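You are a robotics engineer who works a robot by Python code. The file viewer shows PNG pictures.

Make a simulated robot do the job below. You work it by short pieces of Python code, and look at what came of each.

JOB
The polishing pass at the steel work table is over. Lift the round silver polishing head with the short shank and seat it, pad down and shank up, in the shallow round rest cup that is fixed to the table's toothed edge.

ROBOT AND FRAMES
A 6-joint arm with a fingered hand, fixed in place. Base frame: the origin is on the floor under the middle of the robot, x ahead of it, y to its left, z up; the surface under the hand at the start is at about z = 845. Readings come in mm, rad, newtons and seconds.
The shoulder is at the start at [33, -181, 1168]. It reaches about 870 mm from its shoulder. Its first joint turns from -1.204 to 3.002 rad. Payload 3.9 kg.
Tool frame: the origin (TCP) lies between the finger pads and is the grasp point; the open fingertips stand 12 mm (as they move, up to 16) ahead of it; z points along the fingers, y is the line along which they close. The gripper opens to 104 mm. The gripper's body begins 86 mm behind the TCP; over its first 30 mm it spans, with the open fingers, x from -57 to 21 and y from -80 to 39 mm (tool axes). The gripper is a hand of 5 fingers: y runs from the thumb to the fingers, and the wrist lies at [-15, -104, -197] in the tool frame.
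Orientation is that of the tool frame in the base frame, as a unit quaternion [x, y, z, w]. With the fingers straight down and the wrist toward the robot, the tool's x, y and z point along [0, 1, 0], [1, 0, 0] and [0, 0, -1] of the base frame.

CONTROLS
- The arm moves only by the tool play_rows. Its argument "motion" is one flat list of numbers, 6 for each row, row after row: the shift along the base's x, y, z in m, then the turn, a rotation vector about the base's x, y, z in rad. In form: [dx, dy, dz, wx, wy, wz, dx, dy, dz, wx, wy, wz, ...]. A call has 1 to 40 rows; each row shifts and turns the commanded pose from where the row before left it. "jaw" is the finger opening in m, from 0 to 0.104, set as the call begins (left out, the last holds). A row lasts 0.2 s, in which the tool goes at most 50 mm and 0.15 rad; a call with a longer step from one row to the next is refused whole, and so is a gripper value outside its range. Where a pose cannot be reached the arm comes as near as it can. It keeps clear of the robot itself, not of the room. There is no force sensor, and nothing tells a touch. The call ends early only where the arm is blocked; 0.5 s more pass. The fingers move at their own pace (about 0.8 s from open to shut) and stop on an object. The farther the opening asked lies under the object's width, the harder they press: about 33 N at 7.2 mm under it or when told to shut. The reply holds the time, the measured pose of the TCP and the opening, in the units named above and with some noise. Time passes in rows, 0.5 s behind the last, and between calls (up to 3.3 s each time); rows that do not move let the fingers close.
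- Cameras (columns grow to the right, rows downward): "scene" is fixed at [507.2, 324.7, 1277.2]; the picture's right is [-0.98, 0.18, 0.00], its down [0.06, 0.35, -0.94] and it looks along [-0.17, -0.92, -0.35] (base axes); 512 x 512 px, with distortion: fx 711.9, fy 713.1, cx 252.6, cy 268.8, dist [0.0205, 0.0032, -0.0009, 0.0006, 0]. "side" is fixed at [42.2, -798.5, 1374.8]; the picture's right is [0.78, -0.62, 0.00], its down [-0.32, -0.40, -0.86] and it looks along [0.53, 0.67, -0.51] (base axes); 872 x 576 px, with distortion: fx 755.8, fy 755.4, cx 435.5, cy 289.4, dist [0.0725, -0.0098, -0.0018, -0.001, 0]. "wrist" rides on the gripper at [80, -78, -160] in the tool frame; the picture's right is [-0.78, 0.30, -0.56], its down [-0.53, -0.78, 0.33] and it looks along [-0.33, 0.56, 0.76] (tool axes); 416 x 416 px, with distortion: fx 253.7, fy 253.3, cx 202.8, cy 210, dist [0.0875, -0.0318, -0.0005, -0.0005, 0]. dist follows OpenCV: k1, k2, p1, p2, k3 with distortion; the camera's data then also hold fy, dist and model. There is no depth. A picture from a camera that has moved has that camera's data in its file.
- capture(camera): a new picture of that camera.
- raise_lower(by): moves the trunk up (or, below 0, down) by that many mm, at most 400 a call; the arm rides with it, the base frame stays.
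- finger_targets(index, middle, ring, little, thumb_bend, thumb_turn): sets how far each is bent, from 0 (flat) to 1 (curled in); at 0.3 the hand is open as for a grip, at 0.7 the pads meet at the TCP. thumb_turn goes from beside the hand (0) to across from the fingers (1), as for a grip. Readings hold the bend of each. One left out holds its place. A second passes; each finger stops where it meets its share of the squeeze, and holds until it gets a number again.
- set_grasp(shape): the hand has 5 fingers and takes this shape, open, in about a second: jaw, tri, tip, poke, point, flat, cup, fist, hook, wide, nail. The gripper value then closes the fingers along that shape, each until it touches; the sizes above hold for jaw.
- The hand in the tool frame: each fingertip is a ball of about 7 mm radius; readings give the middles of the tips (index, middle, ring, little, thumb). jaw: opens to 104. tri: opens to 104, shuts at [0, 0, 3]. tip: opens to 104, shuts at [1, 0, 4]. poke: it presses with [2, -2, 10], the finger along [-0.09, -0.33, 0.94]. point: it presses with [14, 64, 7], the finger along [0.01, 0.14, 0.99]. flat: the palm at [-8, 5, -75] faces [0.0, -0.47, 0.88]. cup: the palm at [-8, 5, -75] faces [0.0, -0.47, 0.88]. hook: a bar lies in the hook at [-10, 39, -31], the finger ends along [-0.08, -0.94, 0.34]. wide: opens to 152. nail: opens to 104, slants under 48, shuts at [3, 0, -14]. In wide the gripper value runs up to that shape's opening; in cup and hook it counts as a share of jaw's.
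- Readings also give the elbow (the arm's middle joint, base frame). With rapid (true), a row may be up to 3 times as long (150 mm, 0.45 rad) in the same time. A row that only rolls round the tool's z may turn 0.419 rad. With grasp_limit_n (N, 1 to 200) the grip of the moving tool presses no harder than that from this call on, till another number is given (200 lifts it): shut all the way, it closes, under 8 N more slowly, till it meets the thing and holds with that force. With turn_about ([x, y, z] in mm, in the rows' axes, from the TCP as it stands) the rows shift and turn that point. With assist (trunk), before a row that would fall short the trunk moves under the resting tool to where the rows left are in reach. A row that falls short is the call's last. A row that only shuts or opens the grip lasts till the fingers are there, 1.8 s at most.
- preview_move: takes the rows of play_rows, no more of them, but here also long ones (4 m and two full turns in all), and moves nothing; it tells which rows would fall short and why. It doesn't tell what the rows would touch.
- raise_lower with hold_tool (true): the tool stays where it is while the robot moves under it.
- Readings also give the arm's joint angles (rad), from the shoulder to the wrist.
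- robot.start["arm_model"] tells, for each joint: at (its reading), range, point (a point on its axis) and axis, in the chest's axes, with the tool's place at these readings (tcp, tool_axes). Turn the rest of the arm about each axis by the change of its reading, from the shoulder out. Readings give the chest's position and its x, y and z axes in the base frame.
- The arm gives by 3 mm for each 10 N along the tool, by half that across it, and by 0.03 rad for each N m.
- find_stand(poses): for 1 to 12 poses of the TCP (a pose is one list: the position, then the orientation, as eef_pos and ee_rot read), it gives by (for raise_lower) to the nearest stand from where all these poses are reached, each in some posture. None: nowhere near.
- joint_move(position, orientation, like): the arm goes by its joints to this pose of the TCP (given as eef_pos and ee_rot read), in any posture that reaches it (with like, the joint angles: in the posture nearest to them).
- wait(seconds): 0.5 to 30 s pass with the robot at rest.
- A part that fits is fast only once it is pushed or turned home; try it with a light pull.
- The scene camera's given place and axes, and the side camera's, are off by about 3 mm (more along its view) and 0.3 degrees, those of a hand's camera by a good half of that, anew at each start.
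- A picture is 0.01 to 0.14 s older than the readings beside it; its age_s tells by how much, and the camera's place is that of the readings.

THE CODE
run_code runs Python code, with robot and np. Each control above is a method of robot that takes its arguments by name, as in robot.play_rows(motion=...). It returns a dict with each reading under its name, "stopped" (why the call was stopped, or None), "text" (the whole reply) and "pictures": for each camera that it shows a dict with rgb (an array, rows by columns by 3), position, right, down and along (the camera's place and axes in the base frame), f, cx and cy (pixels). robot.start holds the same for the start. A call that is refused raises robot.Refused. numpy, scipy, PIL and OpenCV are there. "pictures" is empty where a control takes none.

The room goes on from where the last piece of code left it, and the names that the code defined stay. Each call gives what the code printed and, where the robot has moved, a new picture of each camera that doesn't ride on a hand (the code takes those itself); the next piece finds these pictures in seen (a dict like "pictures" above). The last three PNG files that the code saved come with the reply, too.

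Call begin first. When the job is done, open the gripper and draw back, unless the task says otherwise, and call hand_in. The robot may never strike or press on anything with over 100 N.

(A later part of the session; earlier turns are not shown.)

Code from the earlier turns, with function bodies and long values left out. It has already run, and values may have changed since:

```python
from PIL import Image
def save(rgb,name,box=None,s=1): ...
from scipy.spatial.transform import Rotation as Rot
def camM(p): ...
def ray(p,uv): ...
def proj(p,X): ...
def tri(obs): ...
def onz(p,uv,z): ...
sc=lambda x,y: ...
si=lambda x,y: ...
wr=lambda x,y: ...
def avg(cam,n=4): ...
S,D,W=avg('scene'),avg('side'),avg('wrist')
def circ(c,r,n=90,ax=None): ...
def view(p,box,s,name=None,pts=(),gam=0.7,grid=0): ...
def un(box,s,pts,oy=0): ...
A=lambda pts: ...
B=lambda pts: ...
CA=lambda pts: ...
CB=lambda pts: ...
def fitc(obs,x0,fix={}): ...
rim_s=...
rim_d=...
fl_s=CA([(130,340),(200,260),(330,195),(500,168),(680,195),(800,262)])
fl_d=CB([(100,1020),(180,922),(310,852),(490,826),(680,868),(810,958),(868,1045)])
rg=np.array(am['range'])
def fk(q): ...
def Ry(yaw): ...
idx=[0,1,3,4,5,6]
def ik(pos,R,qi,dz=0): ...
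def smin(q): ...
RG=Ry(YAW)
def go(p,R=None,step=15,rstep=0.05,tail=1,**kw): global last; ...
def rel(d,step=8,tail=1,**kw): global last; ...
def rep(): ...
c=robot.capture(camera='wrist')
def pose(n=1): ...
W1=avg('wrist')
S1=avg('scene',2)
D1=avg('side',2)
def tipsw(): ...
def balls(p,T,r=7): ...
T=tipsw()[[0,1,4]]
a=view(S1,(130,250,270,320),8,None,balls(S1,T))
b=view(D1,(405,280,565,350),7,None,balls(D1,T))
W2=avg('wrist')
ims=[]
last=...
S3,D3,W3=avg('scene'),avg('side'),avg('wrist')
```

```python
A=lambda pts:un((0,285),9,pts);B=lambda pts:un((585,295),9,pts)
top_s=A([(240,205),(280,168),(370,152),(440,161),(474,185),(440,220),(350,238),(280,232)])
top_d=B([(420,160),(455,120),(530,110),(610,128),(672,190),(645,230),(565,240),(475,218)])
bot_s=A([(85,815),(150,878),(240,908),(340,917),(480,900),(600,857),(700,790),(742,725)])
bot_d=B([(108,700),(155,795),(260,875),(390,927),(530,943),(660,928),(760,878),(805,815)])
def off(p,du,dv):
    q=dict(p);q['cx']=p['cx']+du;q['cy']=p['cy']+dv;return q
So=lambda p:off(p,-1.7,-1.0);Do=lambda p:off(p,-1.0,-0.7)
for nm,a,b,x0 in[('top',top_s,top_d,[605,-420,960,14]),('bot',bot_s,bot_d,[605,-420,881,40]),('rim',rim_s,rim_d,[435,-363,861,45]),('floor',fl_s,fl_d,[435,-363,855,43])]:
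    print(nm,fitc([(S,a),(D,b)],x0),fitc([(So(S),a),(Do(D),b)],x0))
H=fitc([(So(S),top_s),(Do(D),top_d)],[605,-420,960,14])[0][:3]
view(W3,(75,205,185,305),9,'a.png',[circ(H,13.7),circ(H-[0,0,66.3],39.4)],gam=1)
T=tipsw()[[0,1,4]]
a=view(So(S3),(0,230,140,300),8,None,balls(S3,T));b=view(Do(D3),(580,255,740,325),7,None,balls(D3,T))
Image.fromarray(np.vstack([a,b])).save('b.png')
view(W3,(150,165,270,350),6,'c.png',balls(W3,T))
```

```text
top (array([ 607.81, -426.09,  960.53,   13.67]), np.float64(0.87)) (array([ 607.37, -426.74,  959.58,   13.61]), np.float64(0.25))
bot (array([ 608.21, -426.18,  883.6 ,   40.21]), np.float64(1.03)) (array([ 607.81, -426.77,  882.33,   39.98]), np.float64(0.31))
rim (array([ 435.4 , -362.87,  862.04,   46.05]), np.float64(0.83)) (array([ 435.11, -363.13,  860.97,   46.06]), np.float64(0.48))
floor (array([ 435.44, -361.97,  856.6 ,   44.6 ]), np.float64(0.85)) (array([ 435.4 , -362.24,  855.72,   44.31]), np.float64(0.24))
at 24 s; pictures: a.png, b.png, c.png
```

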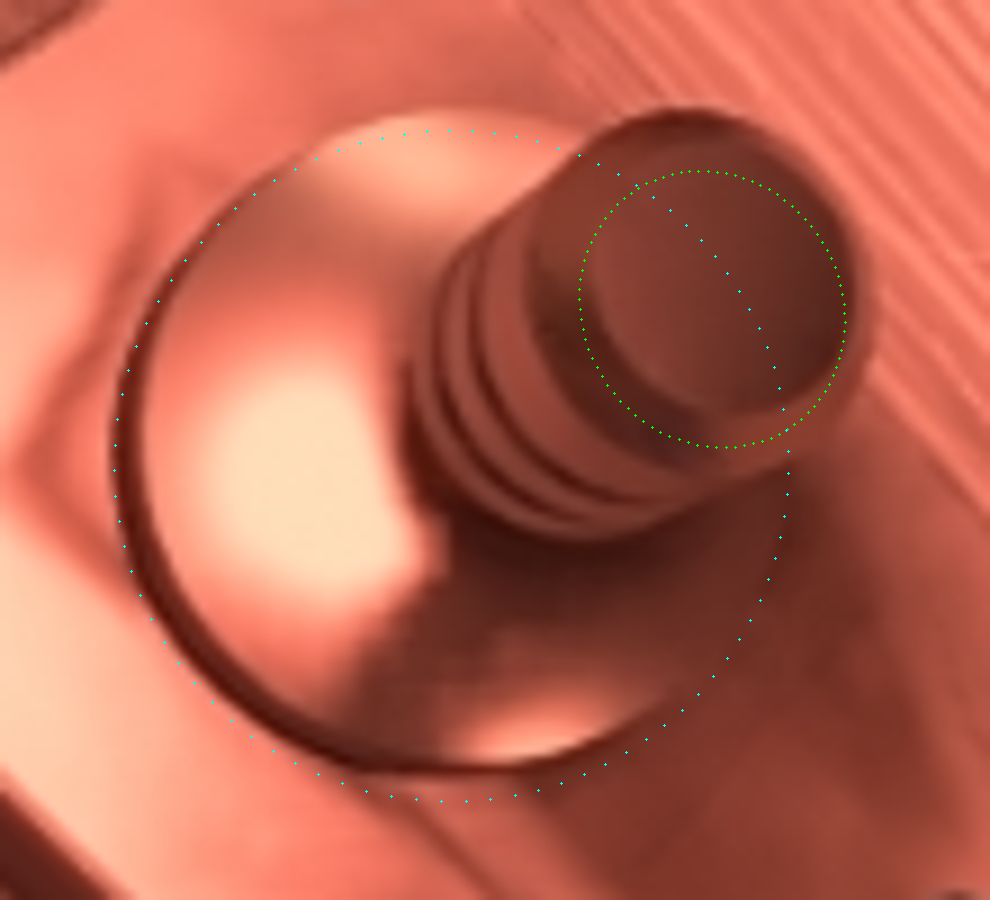

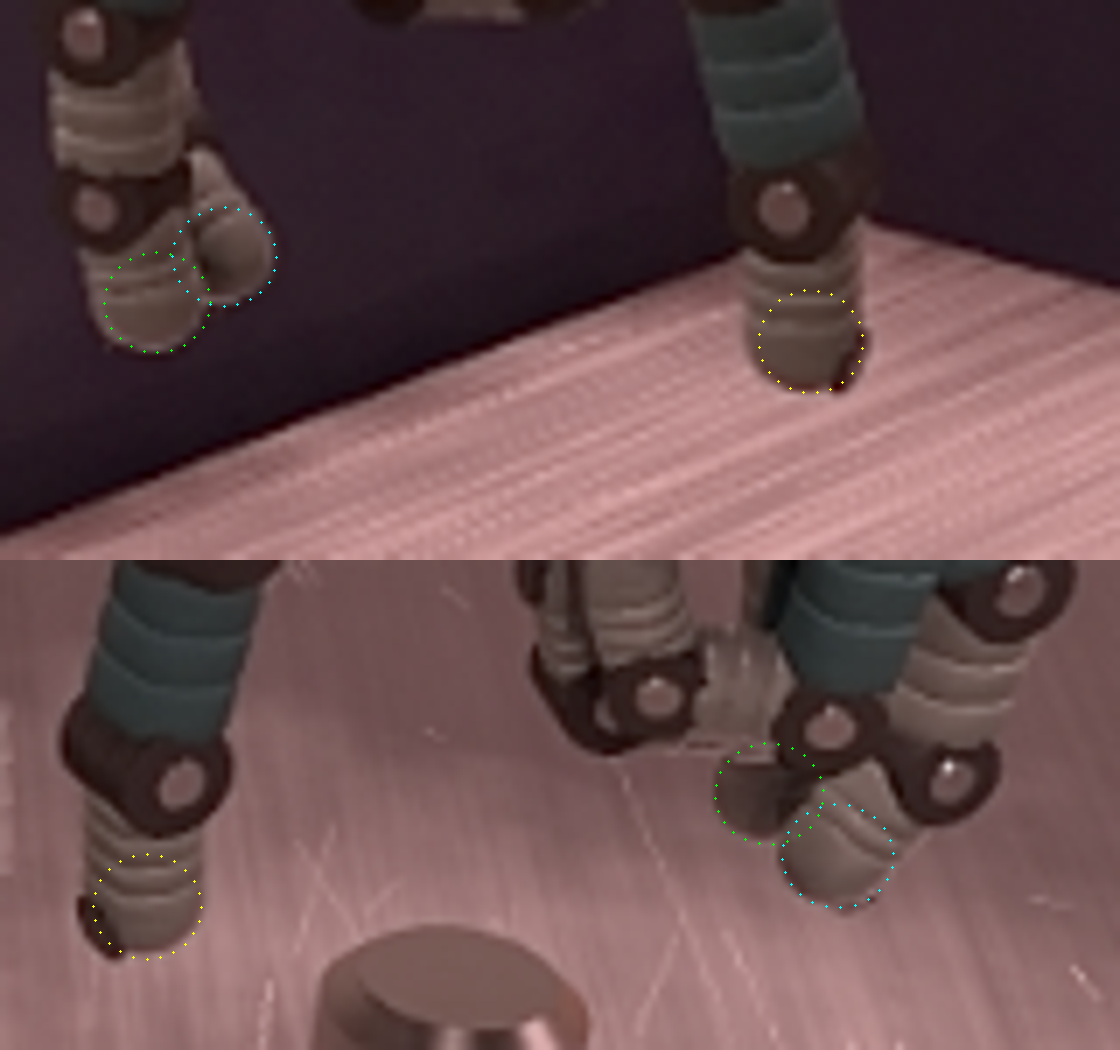

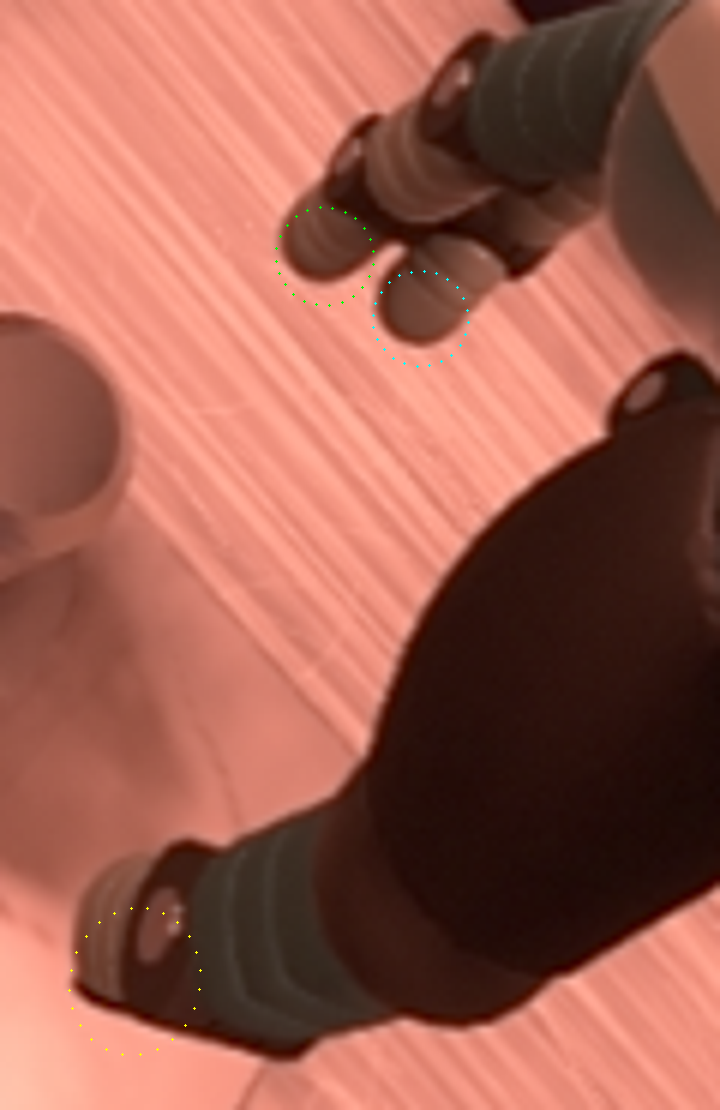

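```python
H=np.array([607.5,-426.7,959.6])
Wo=lambda p:off(p,0.8,-3.6)
go([607.5,-426.7,985],RG,step=10,tail=2)
def look(headtop,n=2,bs=None,bd=None):
    global Sx,Dx,Wx
    Sx,Dx,Wx=So(avg('scene',n)),Do(avg('side',n)),Wo(avg('wrist',n))
    ht=np.array(headtop,float)
    cs=[circ(ht,13.65,40),circ(ht-[0,0,77.3],40,60),circ(CUP,46,60)]
    o=[]
    for p in(Sx,Dx):
        u=proj(p,ht-[0,0,35])[0].round().astype(int)
        o.append(view(p,(u[0]-65,u[1]-75,u[0]+65,u[1]+85),6,None,cs))
    Image.fromarray(np.hstack(o)).save('a.png')
    view(Wx,(70,160,290,380),4,'w.png',cs,gam=0.9)
CUP=np.array([435.2,-362.9,861])
look(H)
```

```text
pos [ 608.2 -427.5  983. ] rot err [ 0.0038 -0.0023  0.0036] grip 79.0 stopped None q [-0.639, 2.541, 0.0, 1.679, 1.408, -0.356, 1.487]
at 25 s; pictures: scene, side, a.png, w.png
```

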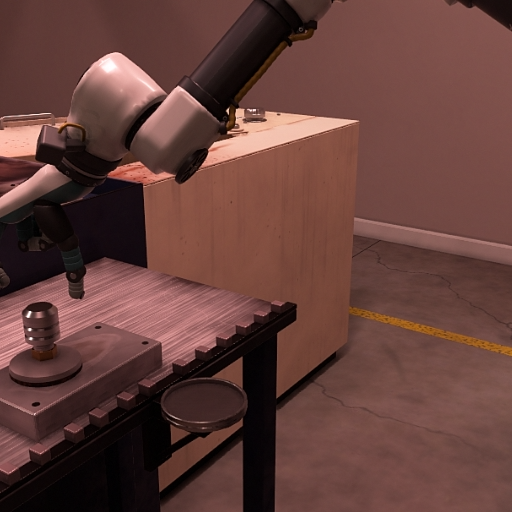

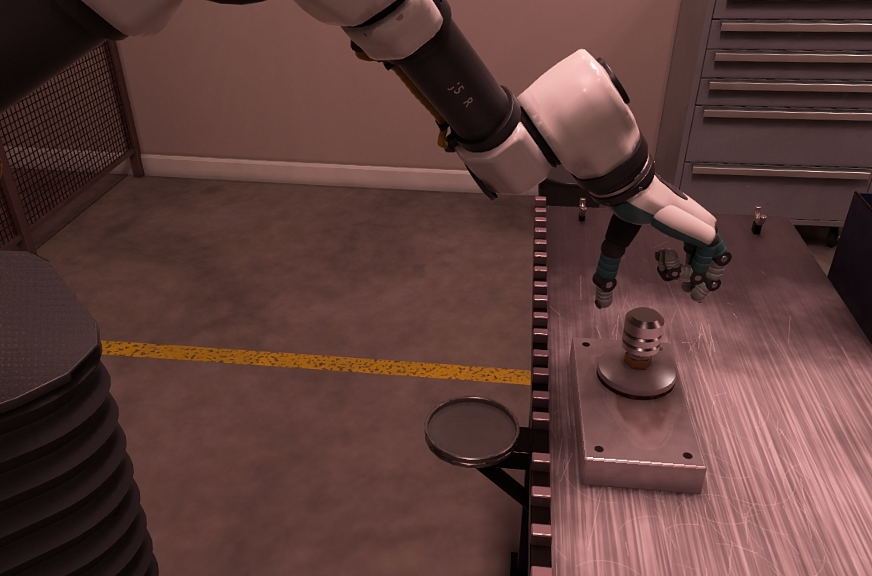

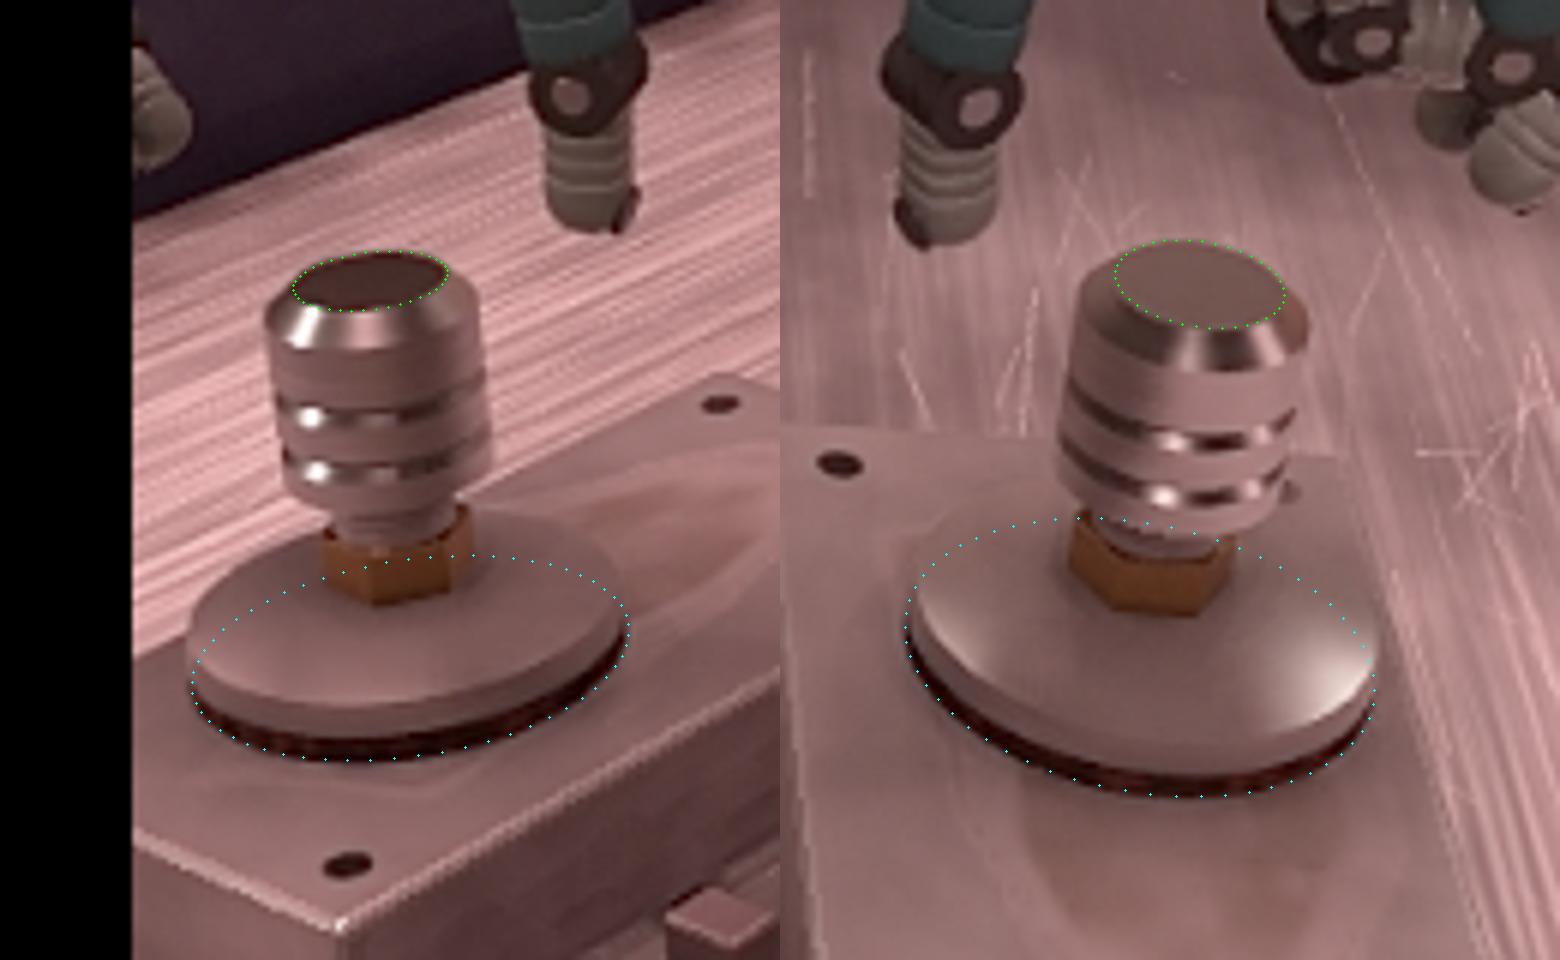

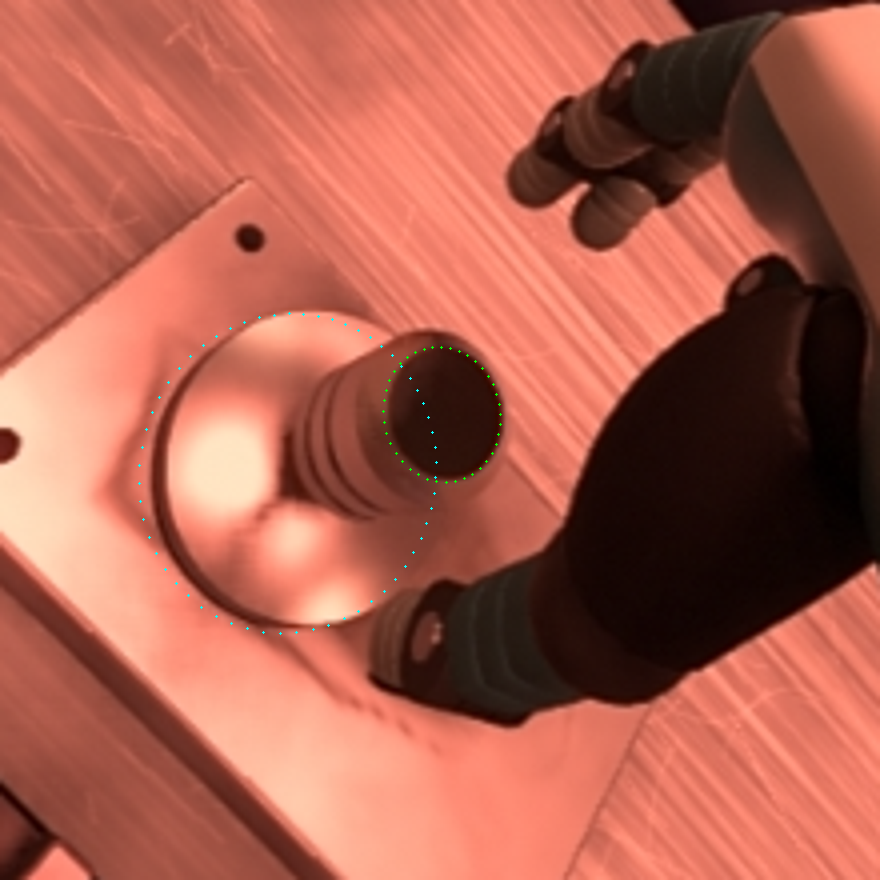

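```python
qn=np.array(last['joint angles'])
for dz in(0,40,80):
 for yaw in(-0.2,-0.3,-0.45):
    q=qn.copy();o=[]
    for p in [[607.5,-426.7,985],[607.5,-426.7,940],[607.5,-426.7,965],[560,-410,965]]:
        q,e=ik(p,Ry(yaw),q,dz);mg=np.minimum(q-rg[:,0],rg[:,1]-q)[idx]
        o.append((float(q[1].round(2)),float(q[5].round(2)),float(round(mg.min(),2)),float(round(smin(q),3))))
    print(dz,yaw,o)
m=[0,0,-0.043,0,0,0, 0,0,0.03,0,0,0, -0.1725,0.064,0,0,0,0, 0,0,-0.058,0,0,0]
print(robot.preview_move(motion=m)['text'])
```

```text
0 -0.2 [(2.53, -0.21, 0.03, 0.05), (2.47, -0.16, 0.1, 0.067), (2.5, -0.19, 0.06, 0.057), (2.32, -0.34, 0.25, 0.143)]
0 -0.3 [(2.52, -0.27, 0.04, 0.079), (2.48, -0.22, 0.09, 0.094), (2.5, -0.25, 0.07, 0.086), (2.34, -0.4, 0.23, 0.166)]
0 -0.45 [(2.55, -0.35, 0.02, 0.111), (2.51, -0.32, 0.06, 0.123), (2.53, -0.34, 0.04, 0.116), (2.38, -0.49, 0.18, 0.19)]
40 -0.2 [(2.47, -0.17, 0.09, 0.066), (2.43, -0.11, 0.13, 0.075), (2.45, -0.14, 0.11, 0.072), (2.29, -0.3, 0.27, 0.148)]
40 -0.3 [(2.48, -0.23, 0.09, 0.093), (2.45, -0.18, 0.11, 0.101), (2.47, -0.21, 0.1, 0.098), (2.32, -0.37, 0.25, 0.173)]
40 -0.45 [(2.51, -0.32, 0.05, 0.122), (2.49, -0.28, 0.07, 0.131), (2.5, -0.3, 0.06, 0.127), (2.37, -0.46, 0.2, 0.201)]
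80 -0.2 [(2.44, -0.12, 0.13, 0.075), (2.42, 0.01, 0.15, 0.0), (2.41, 0.13, 0.16, 0.079), (2.36, 0.14, -0.48, 0.081)]
80 -0.3 [(2.45, -0.19, 0.11, 0.101), (2.45, -0.13, 0.12, 0.089), (2.45, -0.16, 0.12, 0.1), (2.32, -0.32, 0.25, 0.168)]
80 -0.45 [(2.5, -0.29, 0.07, 0.131), (2.49, -0.25, 0.07, 0.133), (2.49, -0.27, 0.07, 0.133), (2.37, -0.42, 0.2, 0.205)]
every row is in reach
fingertips at the last pose, as now bent (base frame): [[482.0, -375.0, 909.0], [474.0, -391.0, 909.0], [418.0, -383.0, 968.0], [413.0, -392.0, 975.0], [392.0, -342.0, 910.0]]
at 25 s; pictures: scene, side
```

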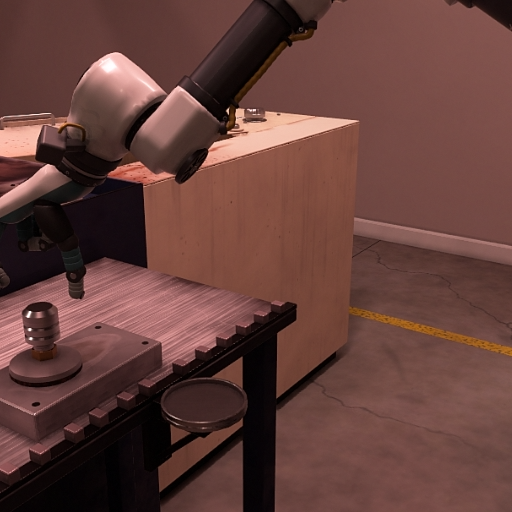

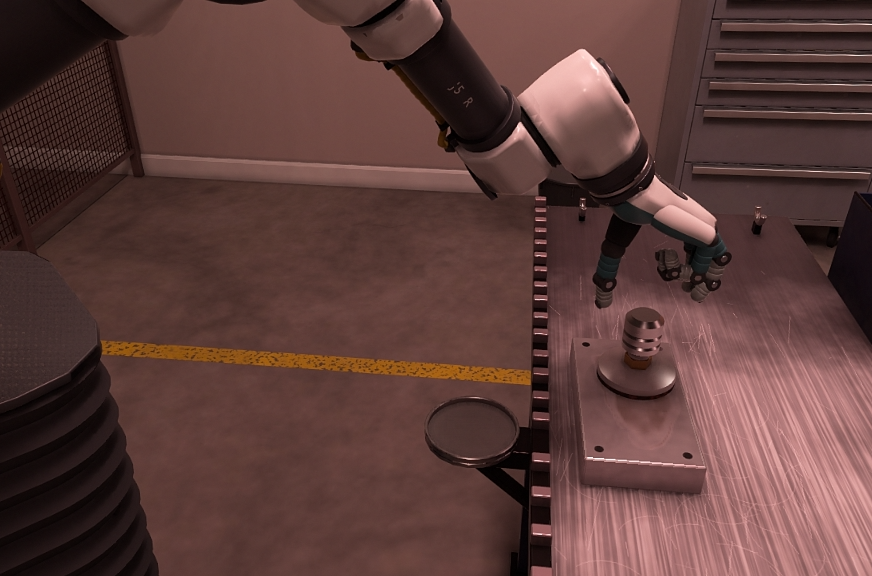

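```python
rel([-0.6,0.6,-43],step=7,tail=2)
print(last['fingertips'])
look(H)
```

```text
pos [ 607.6 -425.4  939.6] rot err [ 0.0076 -0.0046  0.0009] grip 79.0 stopped None q [-0.733, 2.506, 0.0, 1.669, 1.15, -0.326, 1.719]
[[8.9, 47.1, 3.6], [-8.8, 47.4, 3.2], [-25.8, -7.4, -54.8], [-36.0, -7.5, -62.3], [-0.5, -48.3, 2.8]]
at 28 s; pictures: scene, side, a.png, w.png
```

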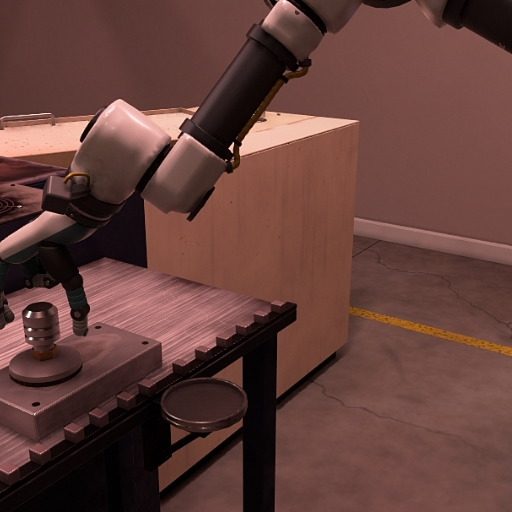

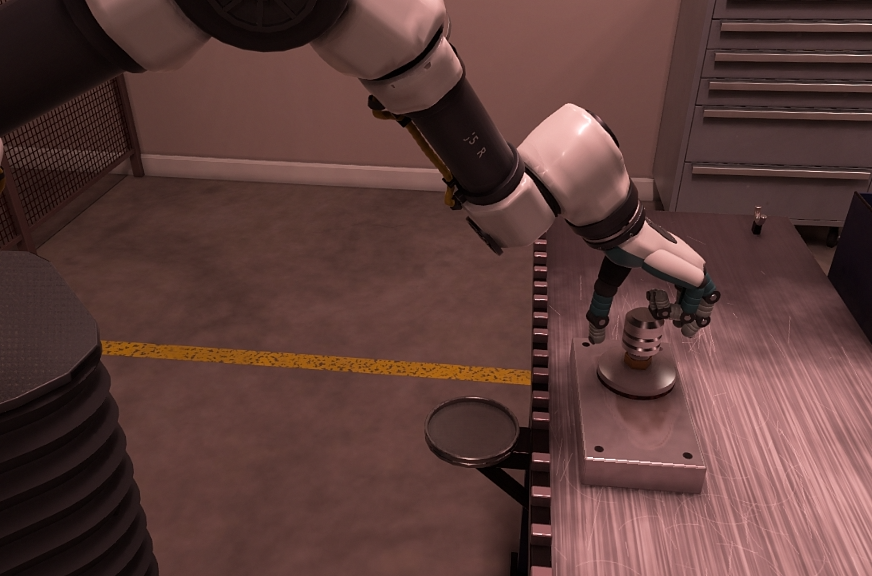

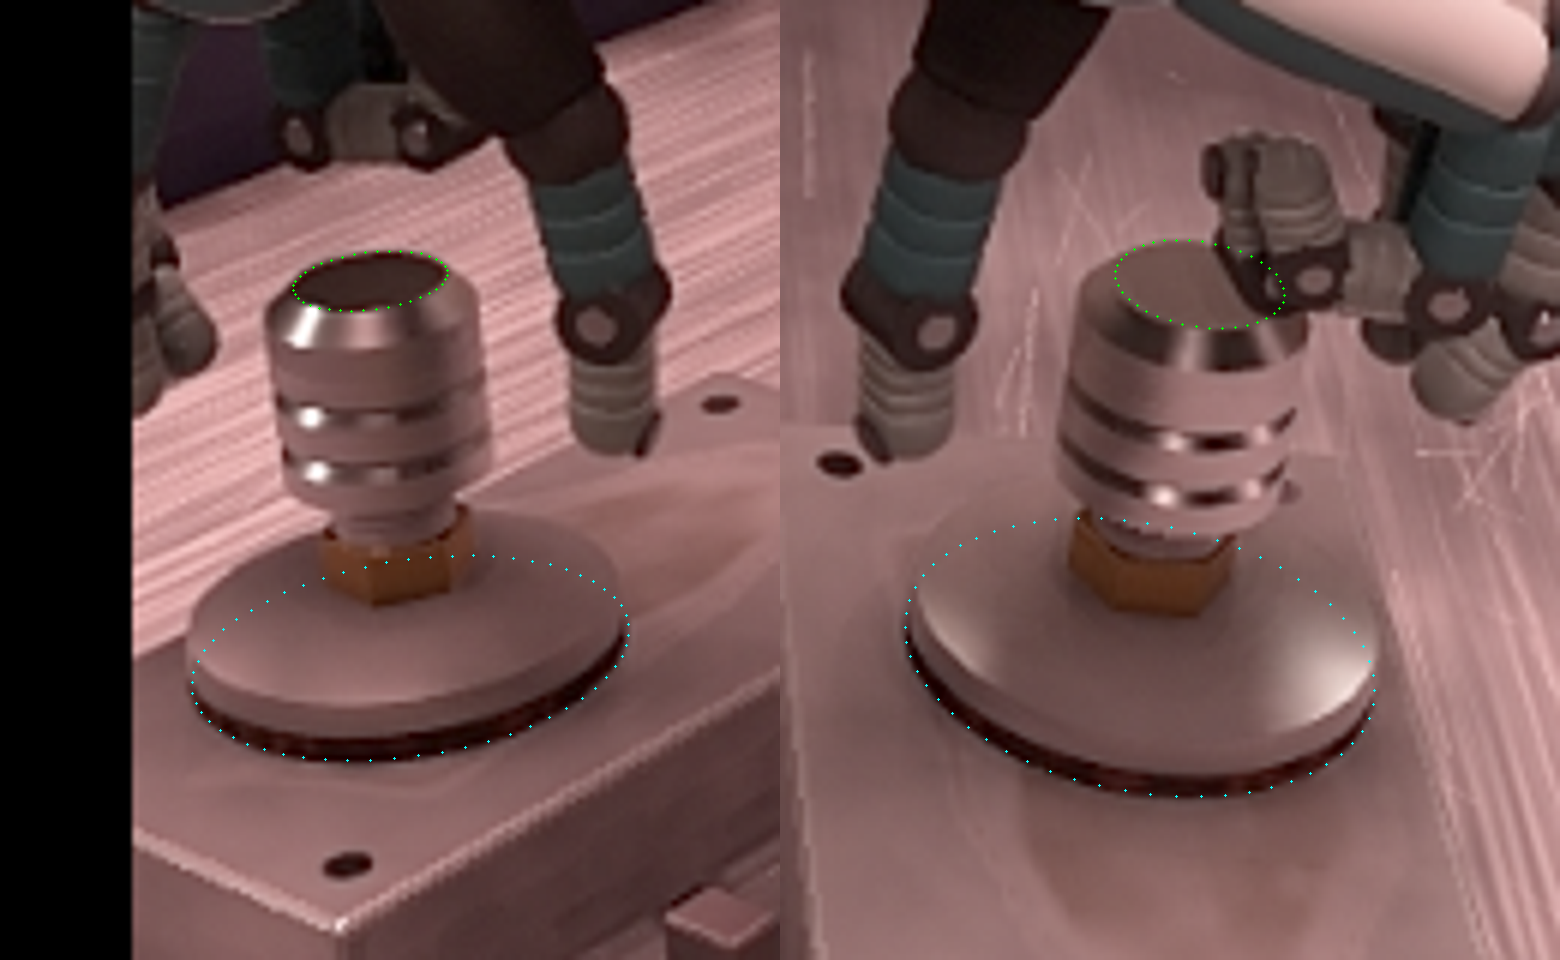

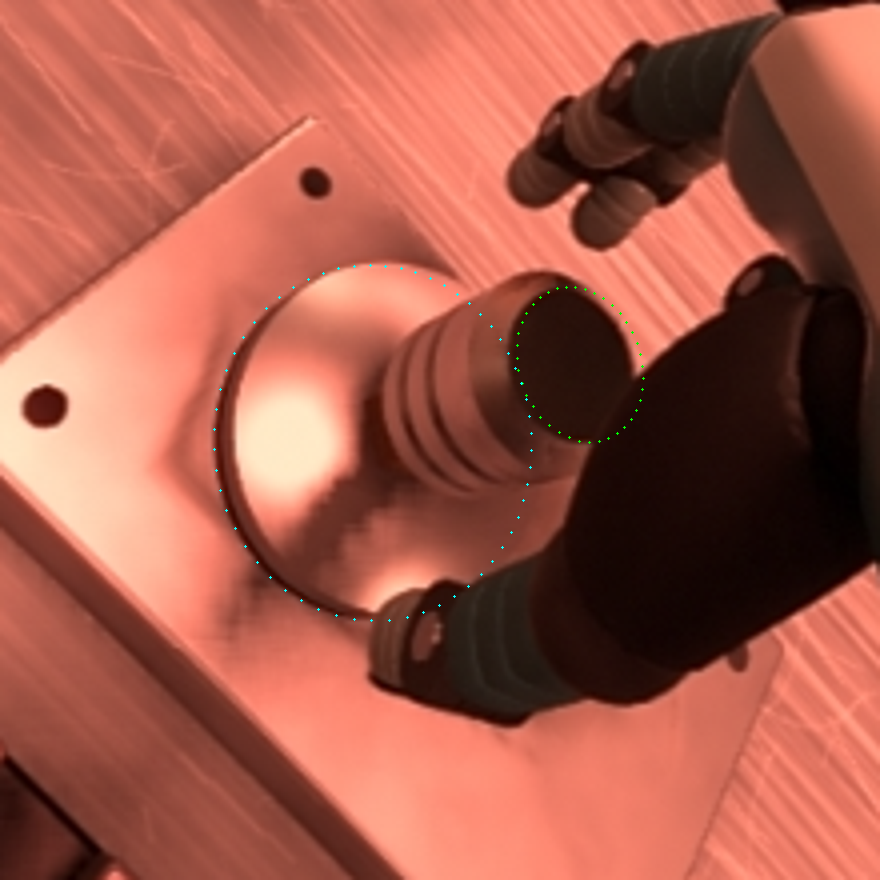

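```python
rel([-0.2,-0.7,0],tail=3,jaw=0.048);print(last['fingertips'])
look(H,1);import shutil;shutil.copy('w.png','w0.png')
rel([0,0,0],tail=5,jaw=0.026);print(last['fingertips'],last['bend'])
look(H)
Gp,GR=pose();Wg=Wx
```

```text
pos [ 606.5 -426.3  941.2] rot err [ 0.0076 -0.0046  0.0009] grip 47.1 stopped None q [-0.731, 2.503, 0.0, 1.67, 1.147, -0.328, 1.717]
[[8.2, 30.9, 4.2], [-8.8, 31.4, 4.1], [-25.8, -7.4, -54.8], [-37.8, -7.9, -61.8], [-0.1, -32.5, 3.4]]
pos [ 607.5 -425.9  940. ] rot err [ 0.0076 -0.0046  0.0009] grip 29.0 stopped None q [-0.731, 2.503, 0.0, 1.669, 1.145, -0.328, 1.721]
[[7.5, 21.6, 4.2], [-9.2, 21.3, 3.8], [-25.5, -5.0, -63.2], [-36.9, -6.4, -70.3], [0.3, -22.0, 2.1]] [0.59, 0.59, 1.0, 1.0, 0.59, 1.0]
at 31 s; pictures: scene, side, w0.png, a.png, w.png
```

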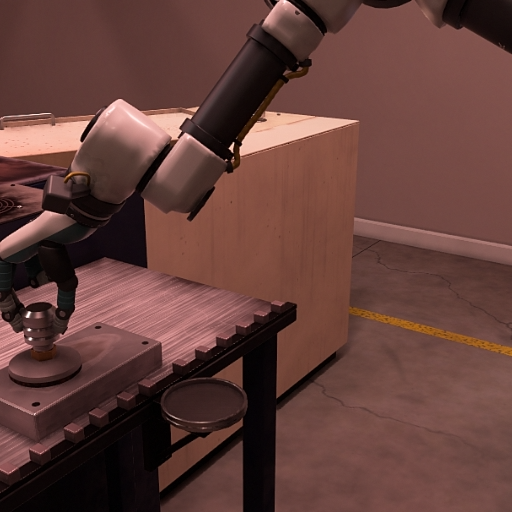

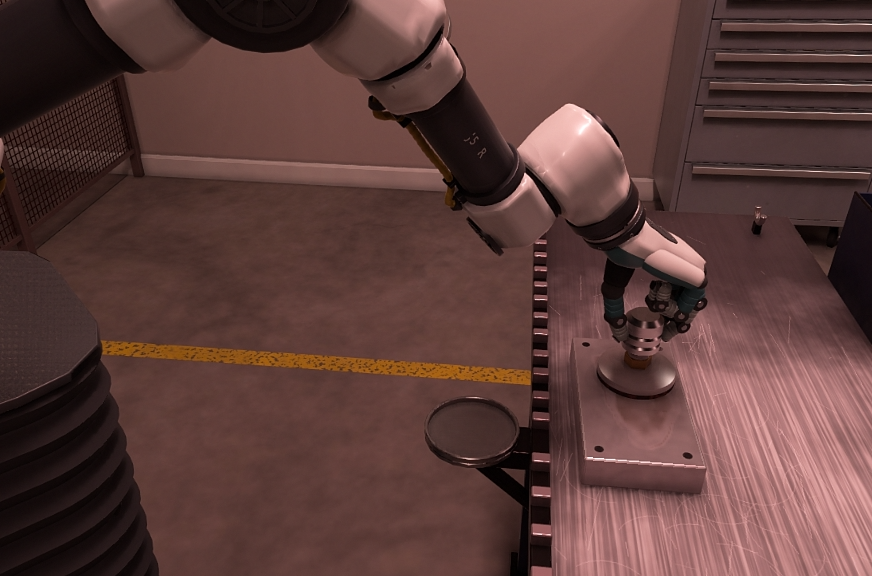

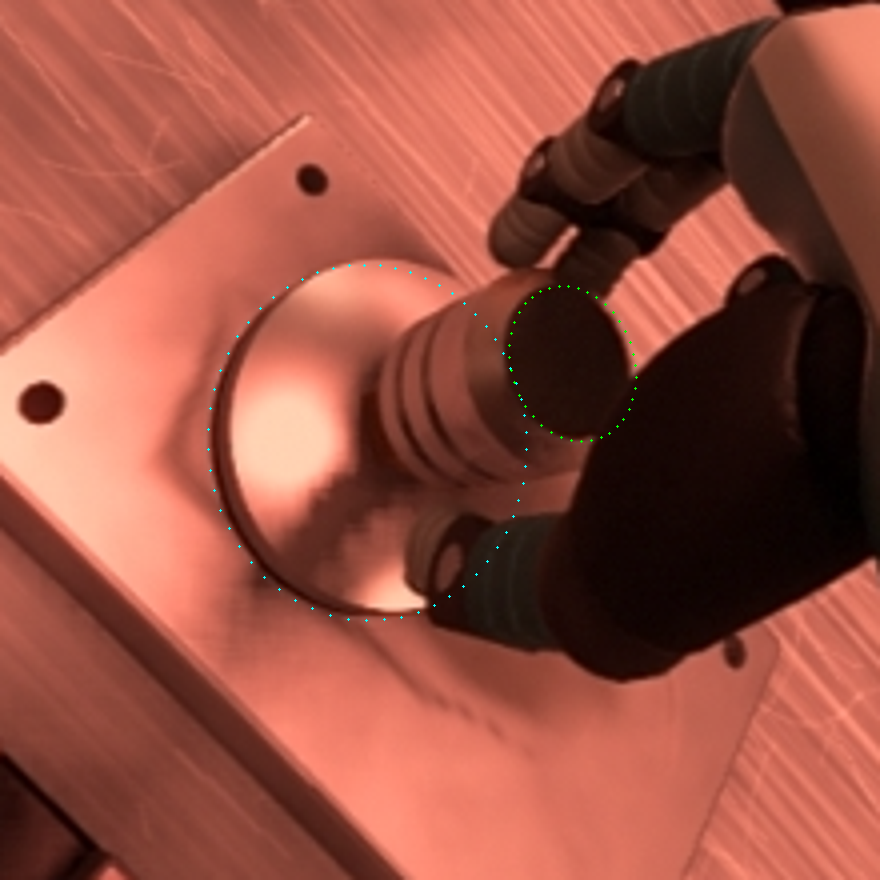

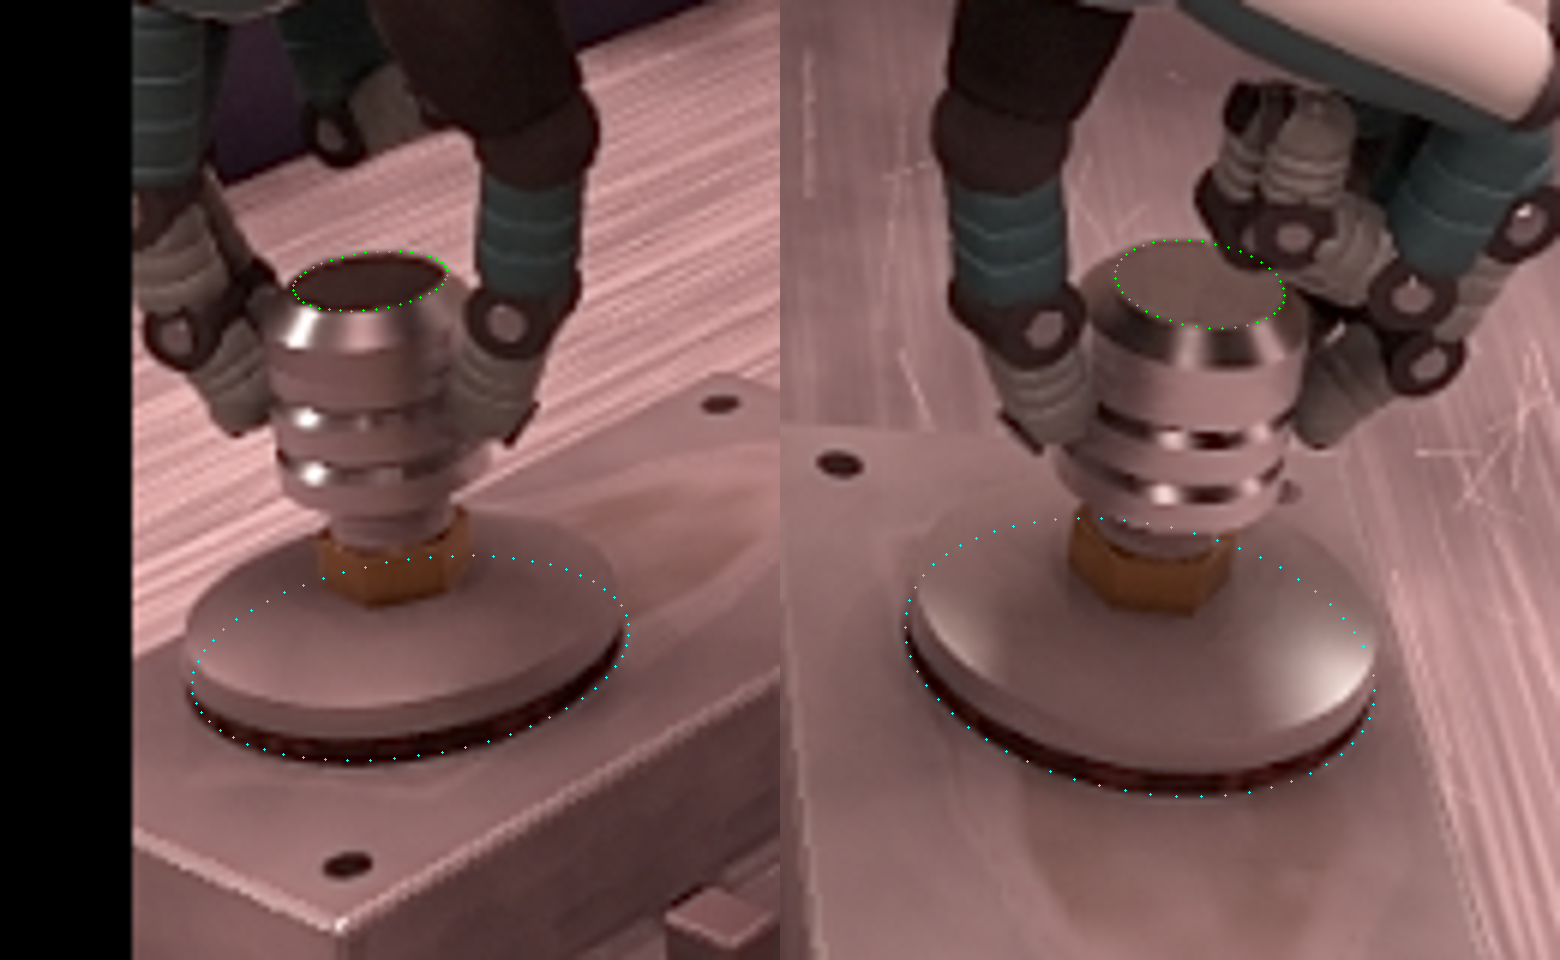

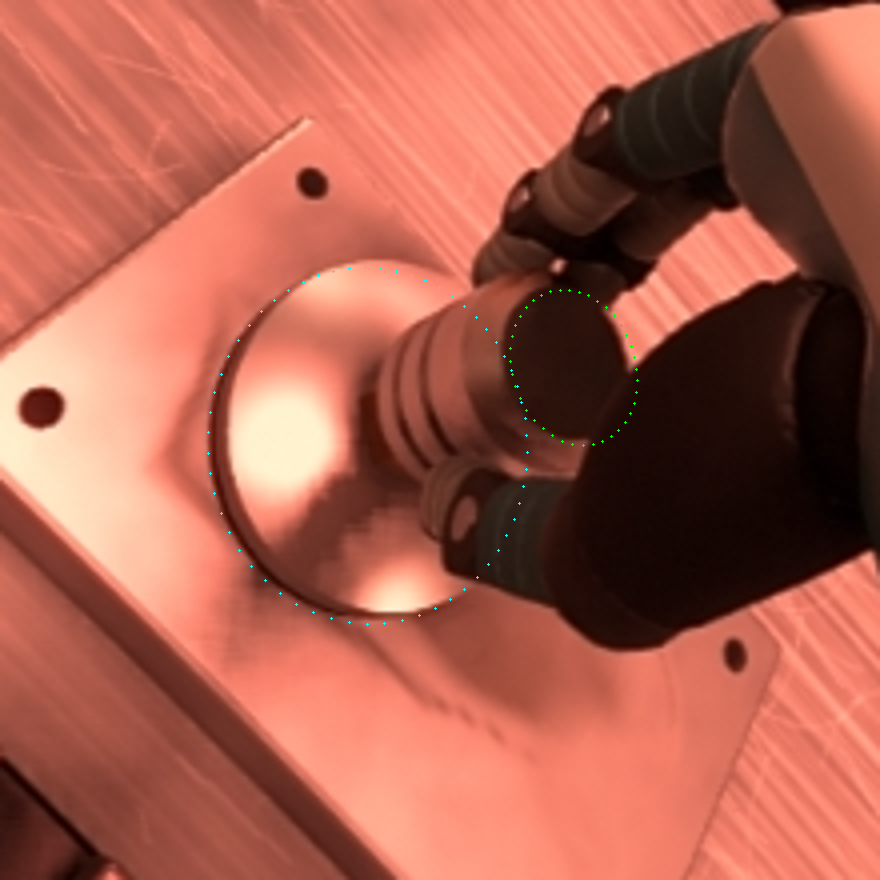

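```python
rel([0,0,0],tail=3,jaw=0.0);print(last['fingertips'],last['bend'])
Wg=Wo(avg('wrist',2))
rel([0,0,10],step=2.5,tail=2);print(last['fingertips'],last['bend'])
look(H+[0,0,10])
```

```text
pos [ 607.1 -425.8  939.5] rot err [ 0.0076 -0.0047  0.0036] grip 23.8 stopped None q [-0.733, 2.503, 0.0, 1.669, 1.143, -0.328, 1.723]
[[10.1, 20.2, 3.1], [-11.8, 19.9, 4.2], [-25.4, -3.5, -64.9], [-36.6, -5.6, -71.6], [-0.1, -21.0, 3.2]] [0.6, 0.6, 1.0, 1.0, 0.59, 1.0]
pos [ 607.9 -426.7  950.6] rot err [ 0.0083 -0.0019  0.0009] grip 23.6 stopped None q [-0.71, 2.512, 0.0, 1.674, 1.208, -0.333, 1.665]
[[10.1, 20.2, 3.1], [-11.8, 19.9, 4.2], [-25.4, -3.5, -64.9], [-36.6, -5.6, -71.6], [0.5, -20.5, 2.8]] [0.59, 0.6, 1.0, 1.0, 0.59, 1.0]
at 34 s; pictures: scene, side, a.png, w.png
```

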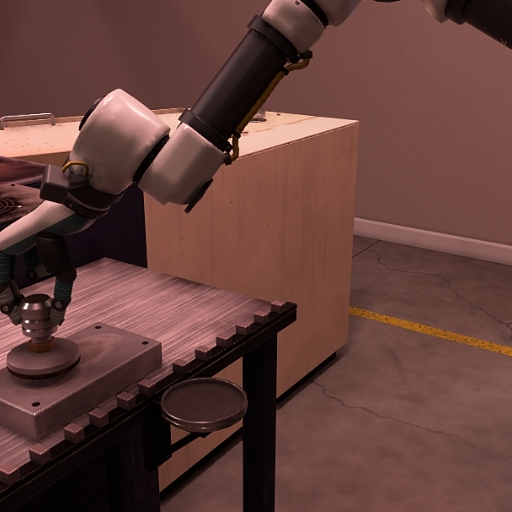

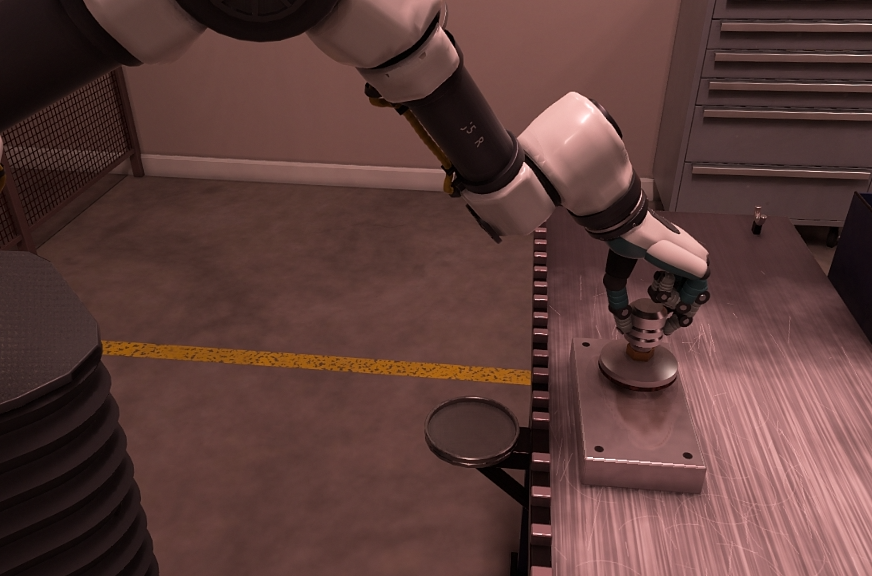

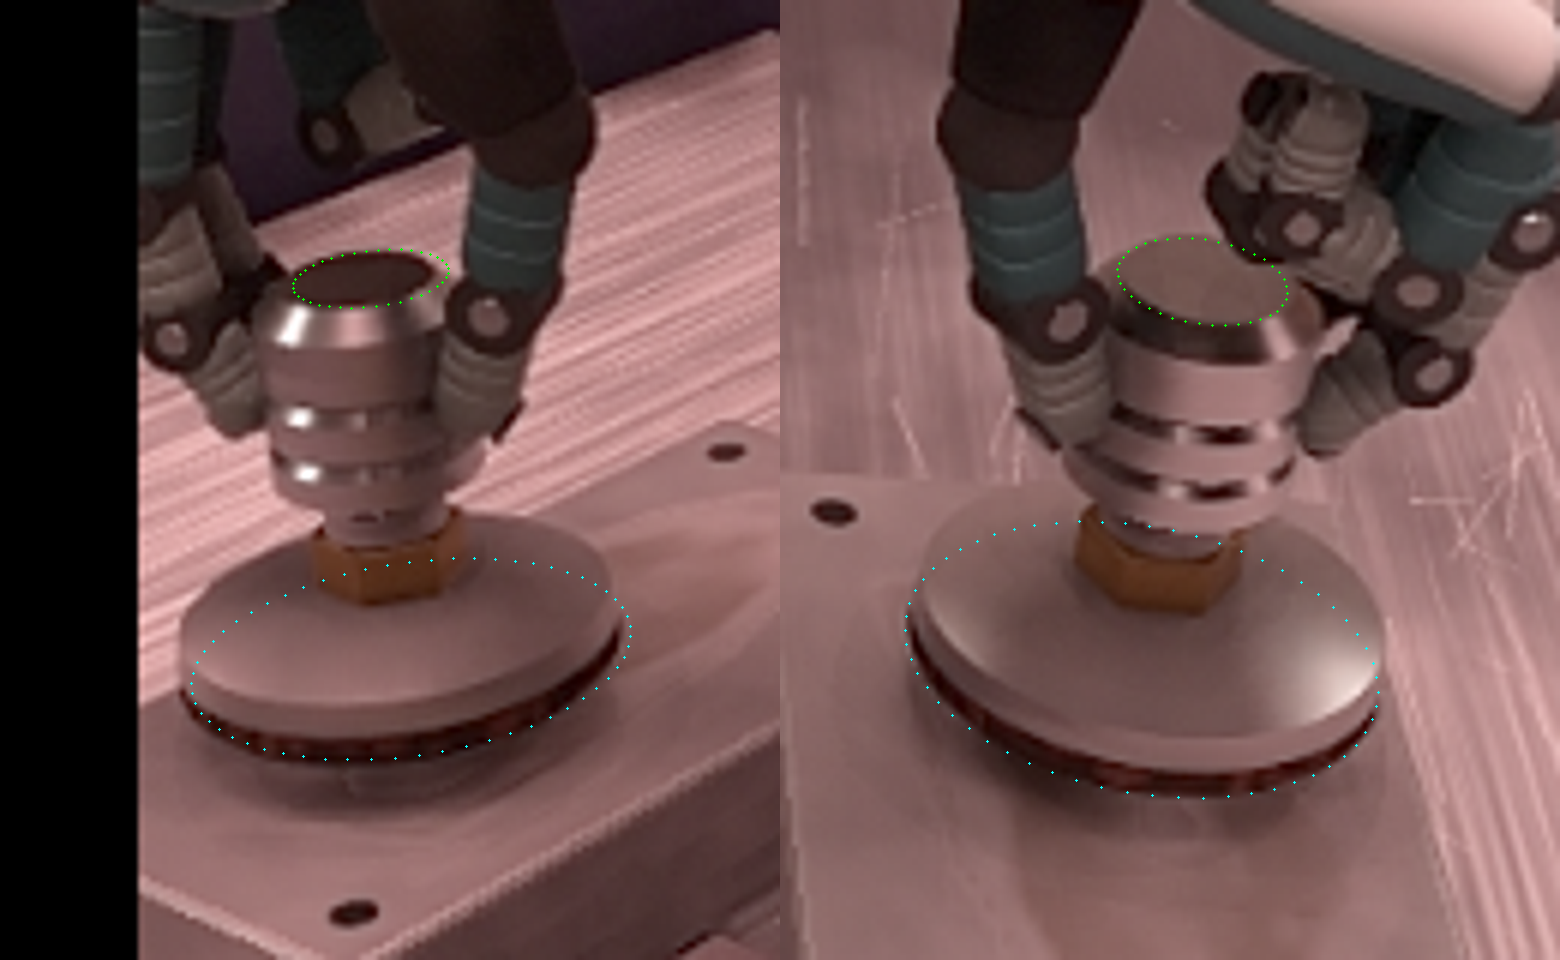

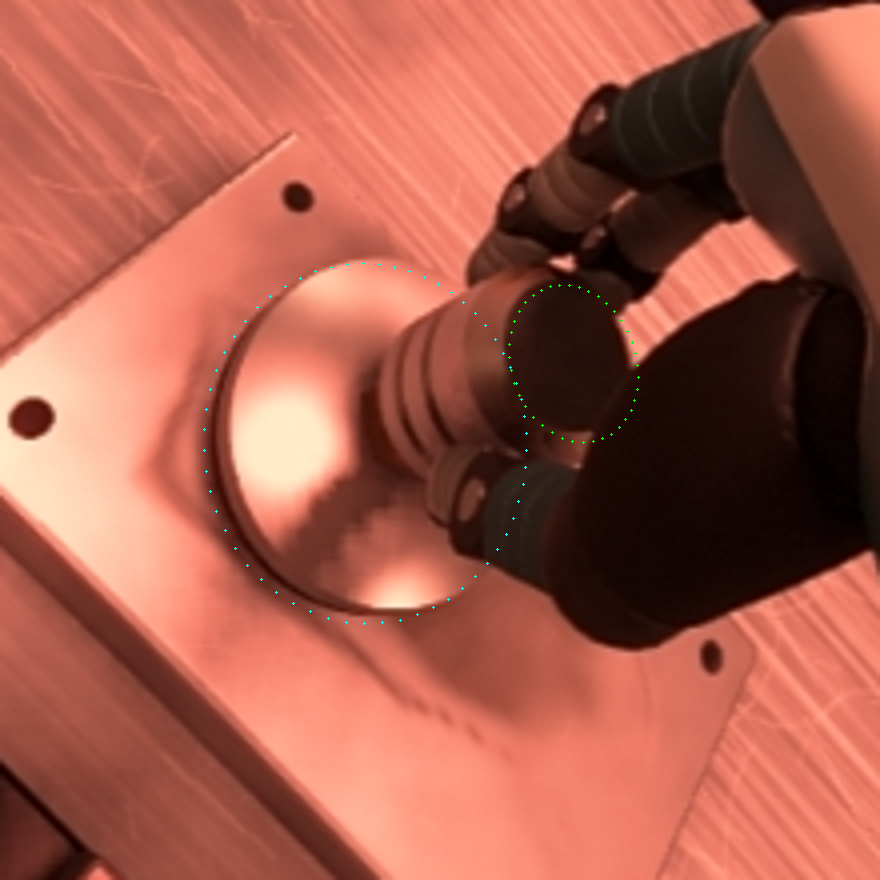

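```python
Wa=Wx
rel([0,0,15],step=4,tail=4);print(last['fingertips'],last['bend'])
look(H+[1.5,0,25])
Image.fromarray(np.hstack([view(p,(110,200,250,330),5) for p in(Wa,Wx)])).save('b.png')
```

```text
pos [ 606.5 -427.2  966.7] rot err [ 0.0083 -0.0019  0.0009] grip 23.2 stopped None q [-0.67, 2.517, 0.0, 1.684, 1.293, -0.349, 1.585]
[[9.3, 19.7, 3.9], [-11.8, 19.9, 4.2], [-25.4, -3.5, -64.9], [-36.6, -5.6, -71.6], [-0.6, -21.2, 3.1]] [0.6, 0.6, 1.0, 1.0, 0.59, 1.0]
at 36 s; pictures: scene, side, a.png, w.png, b.png
```

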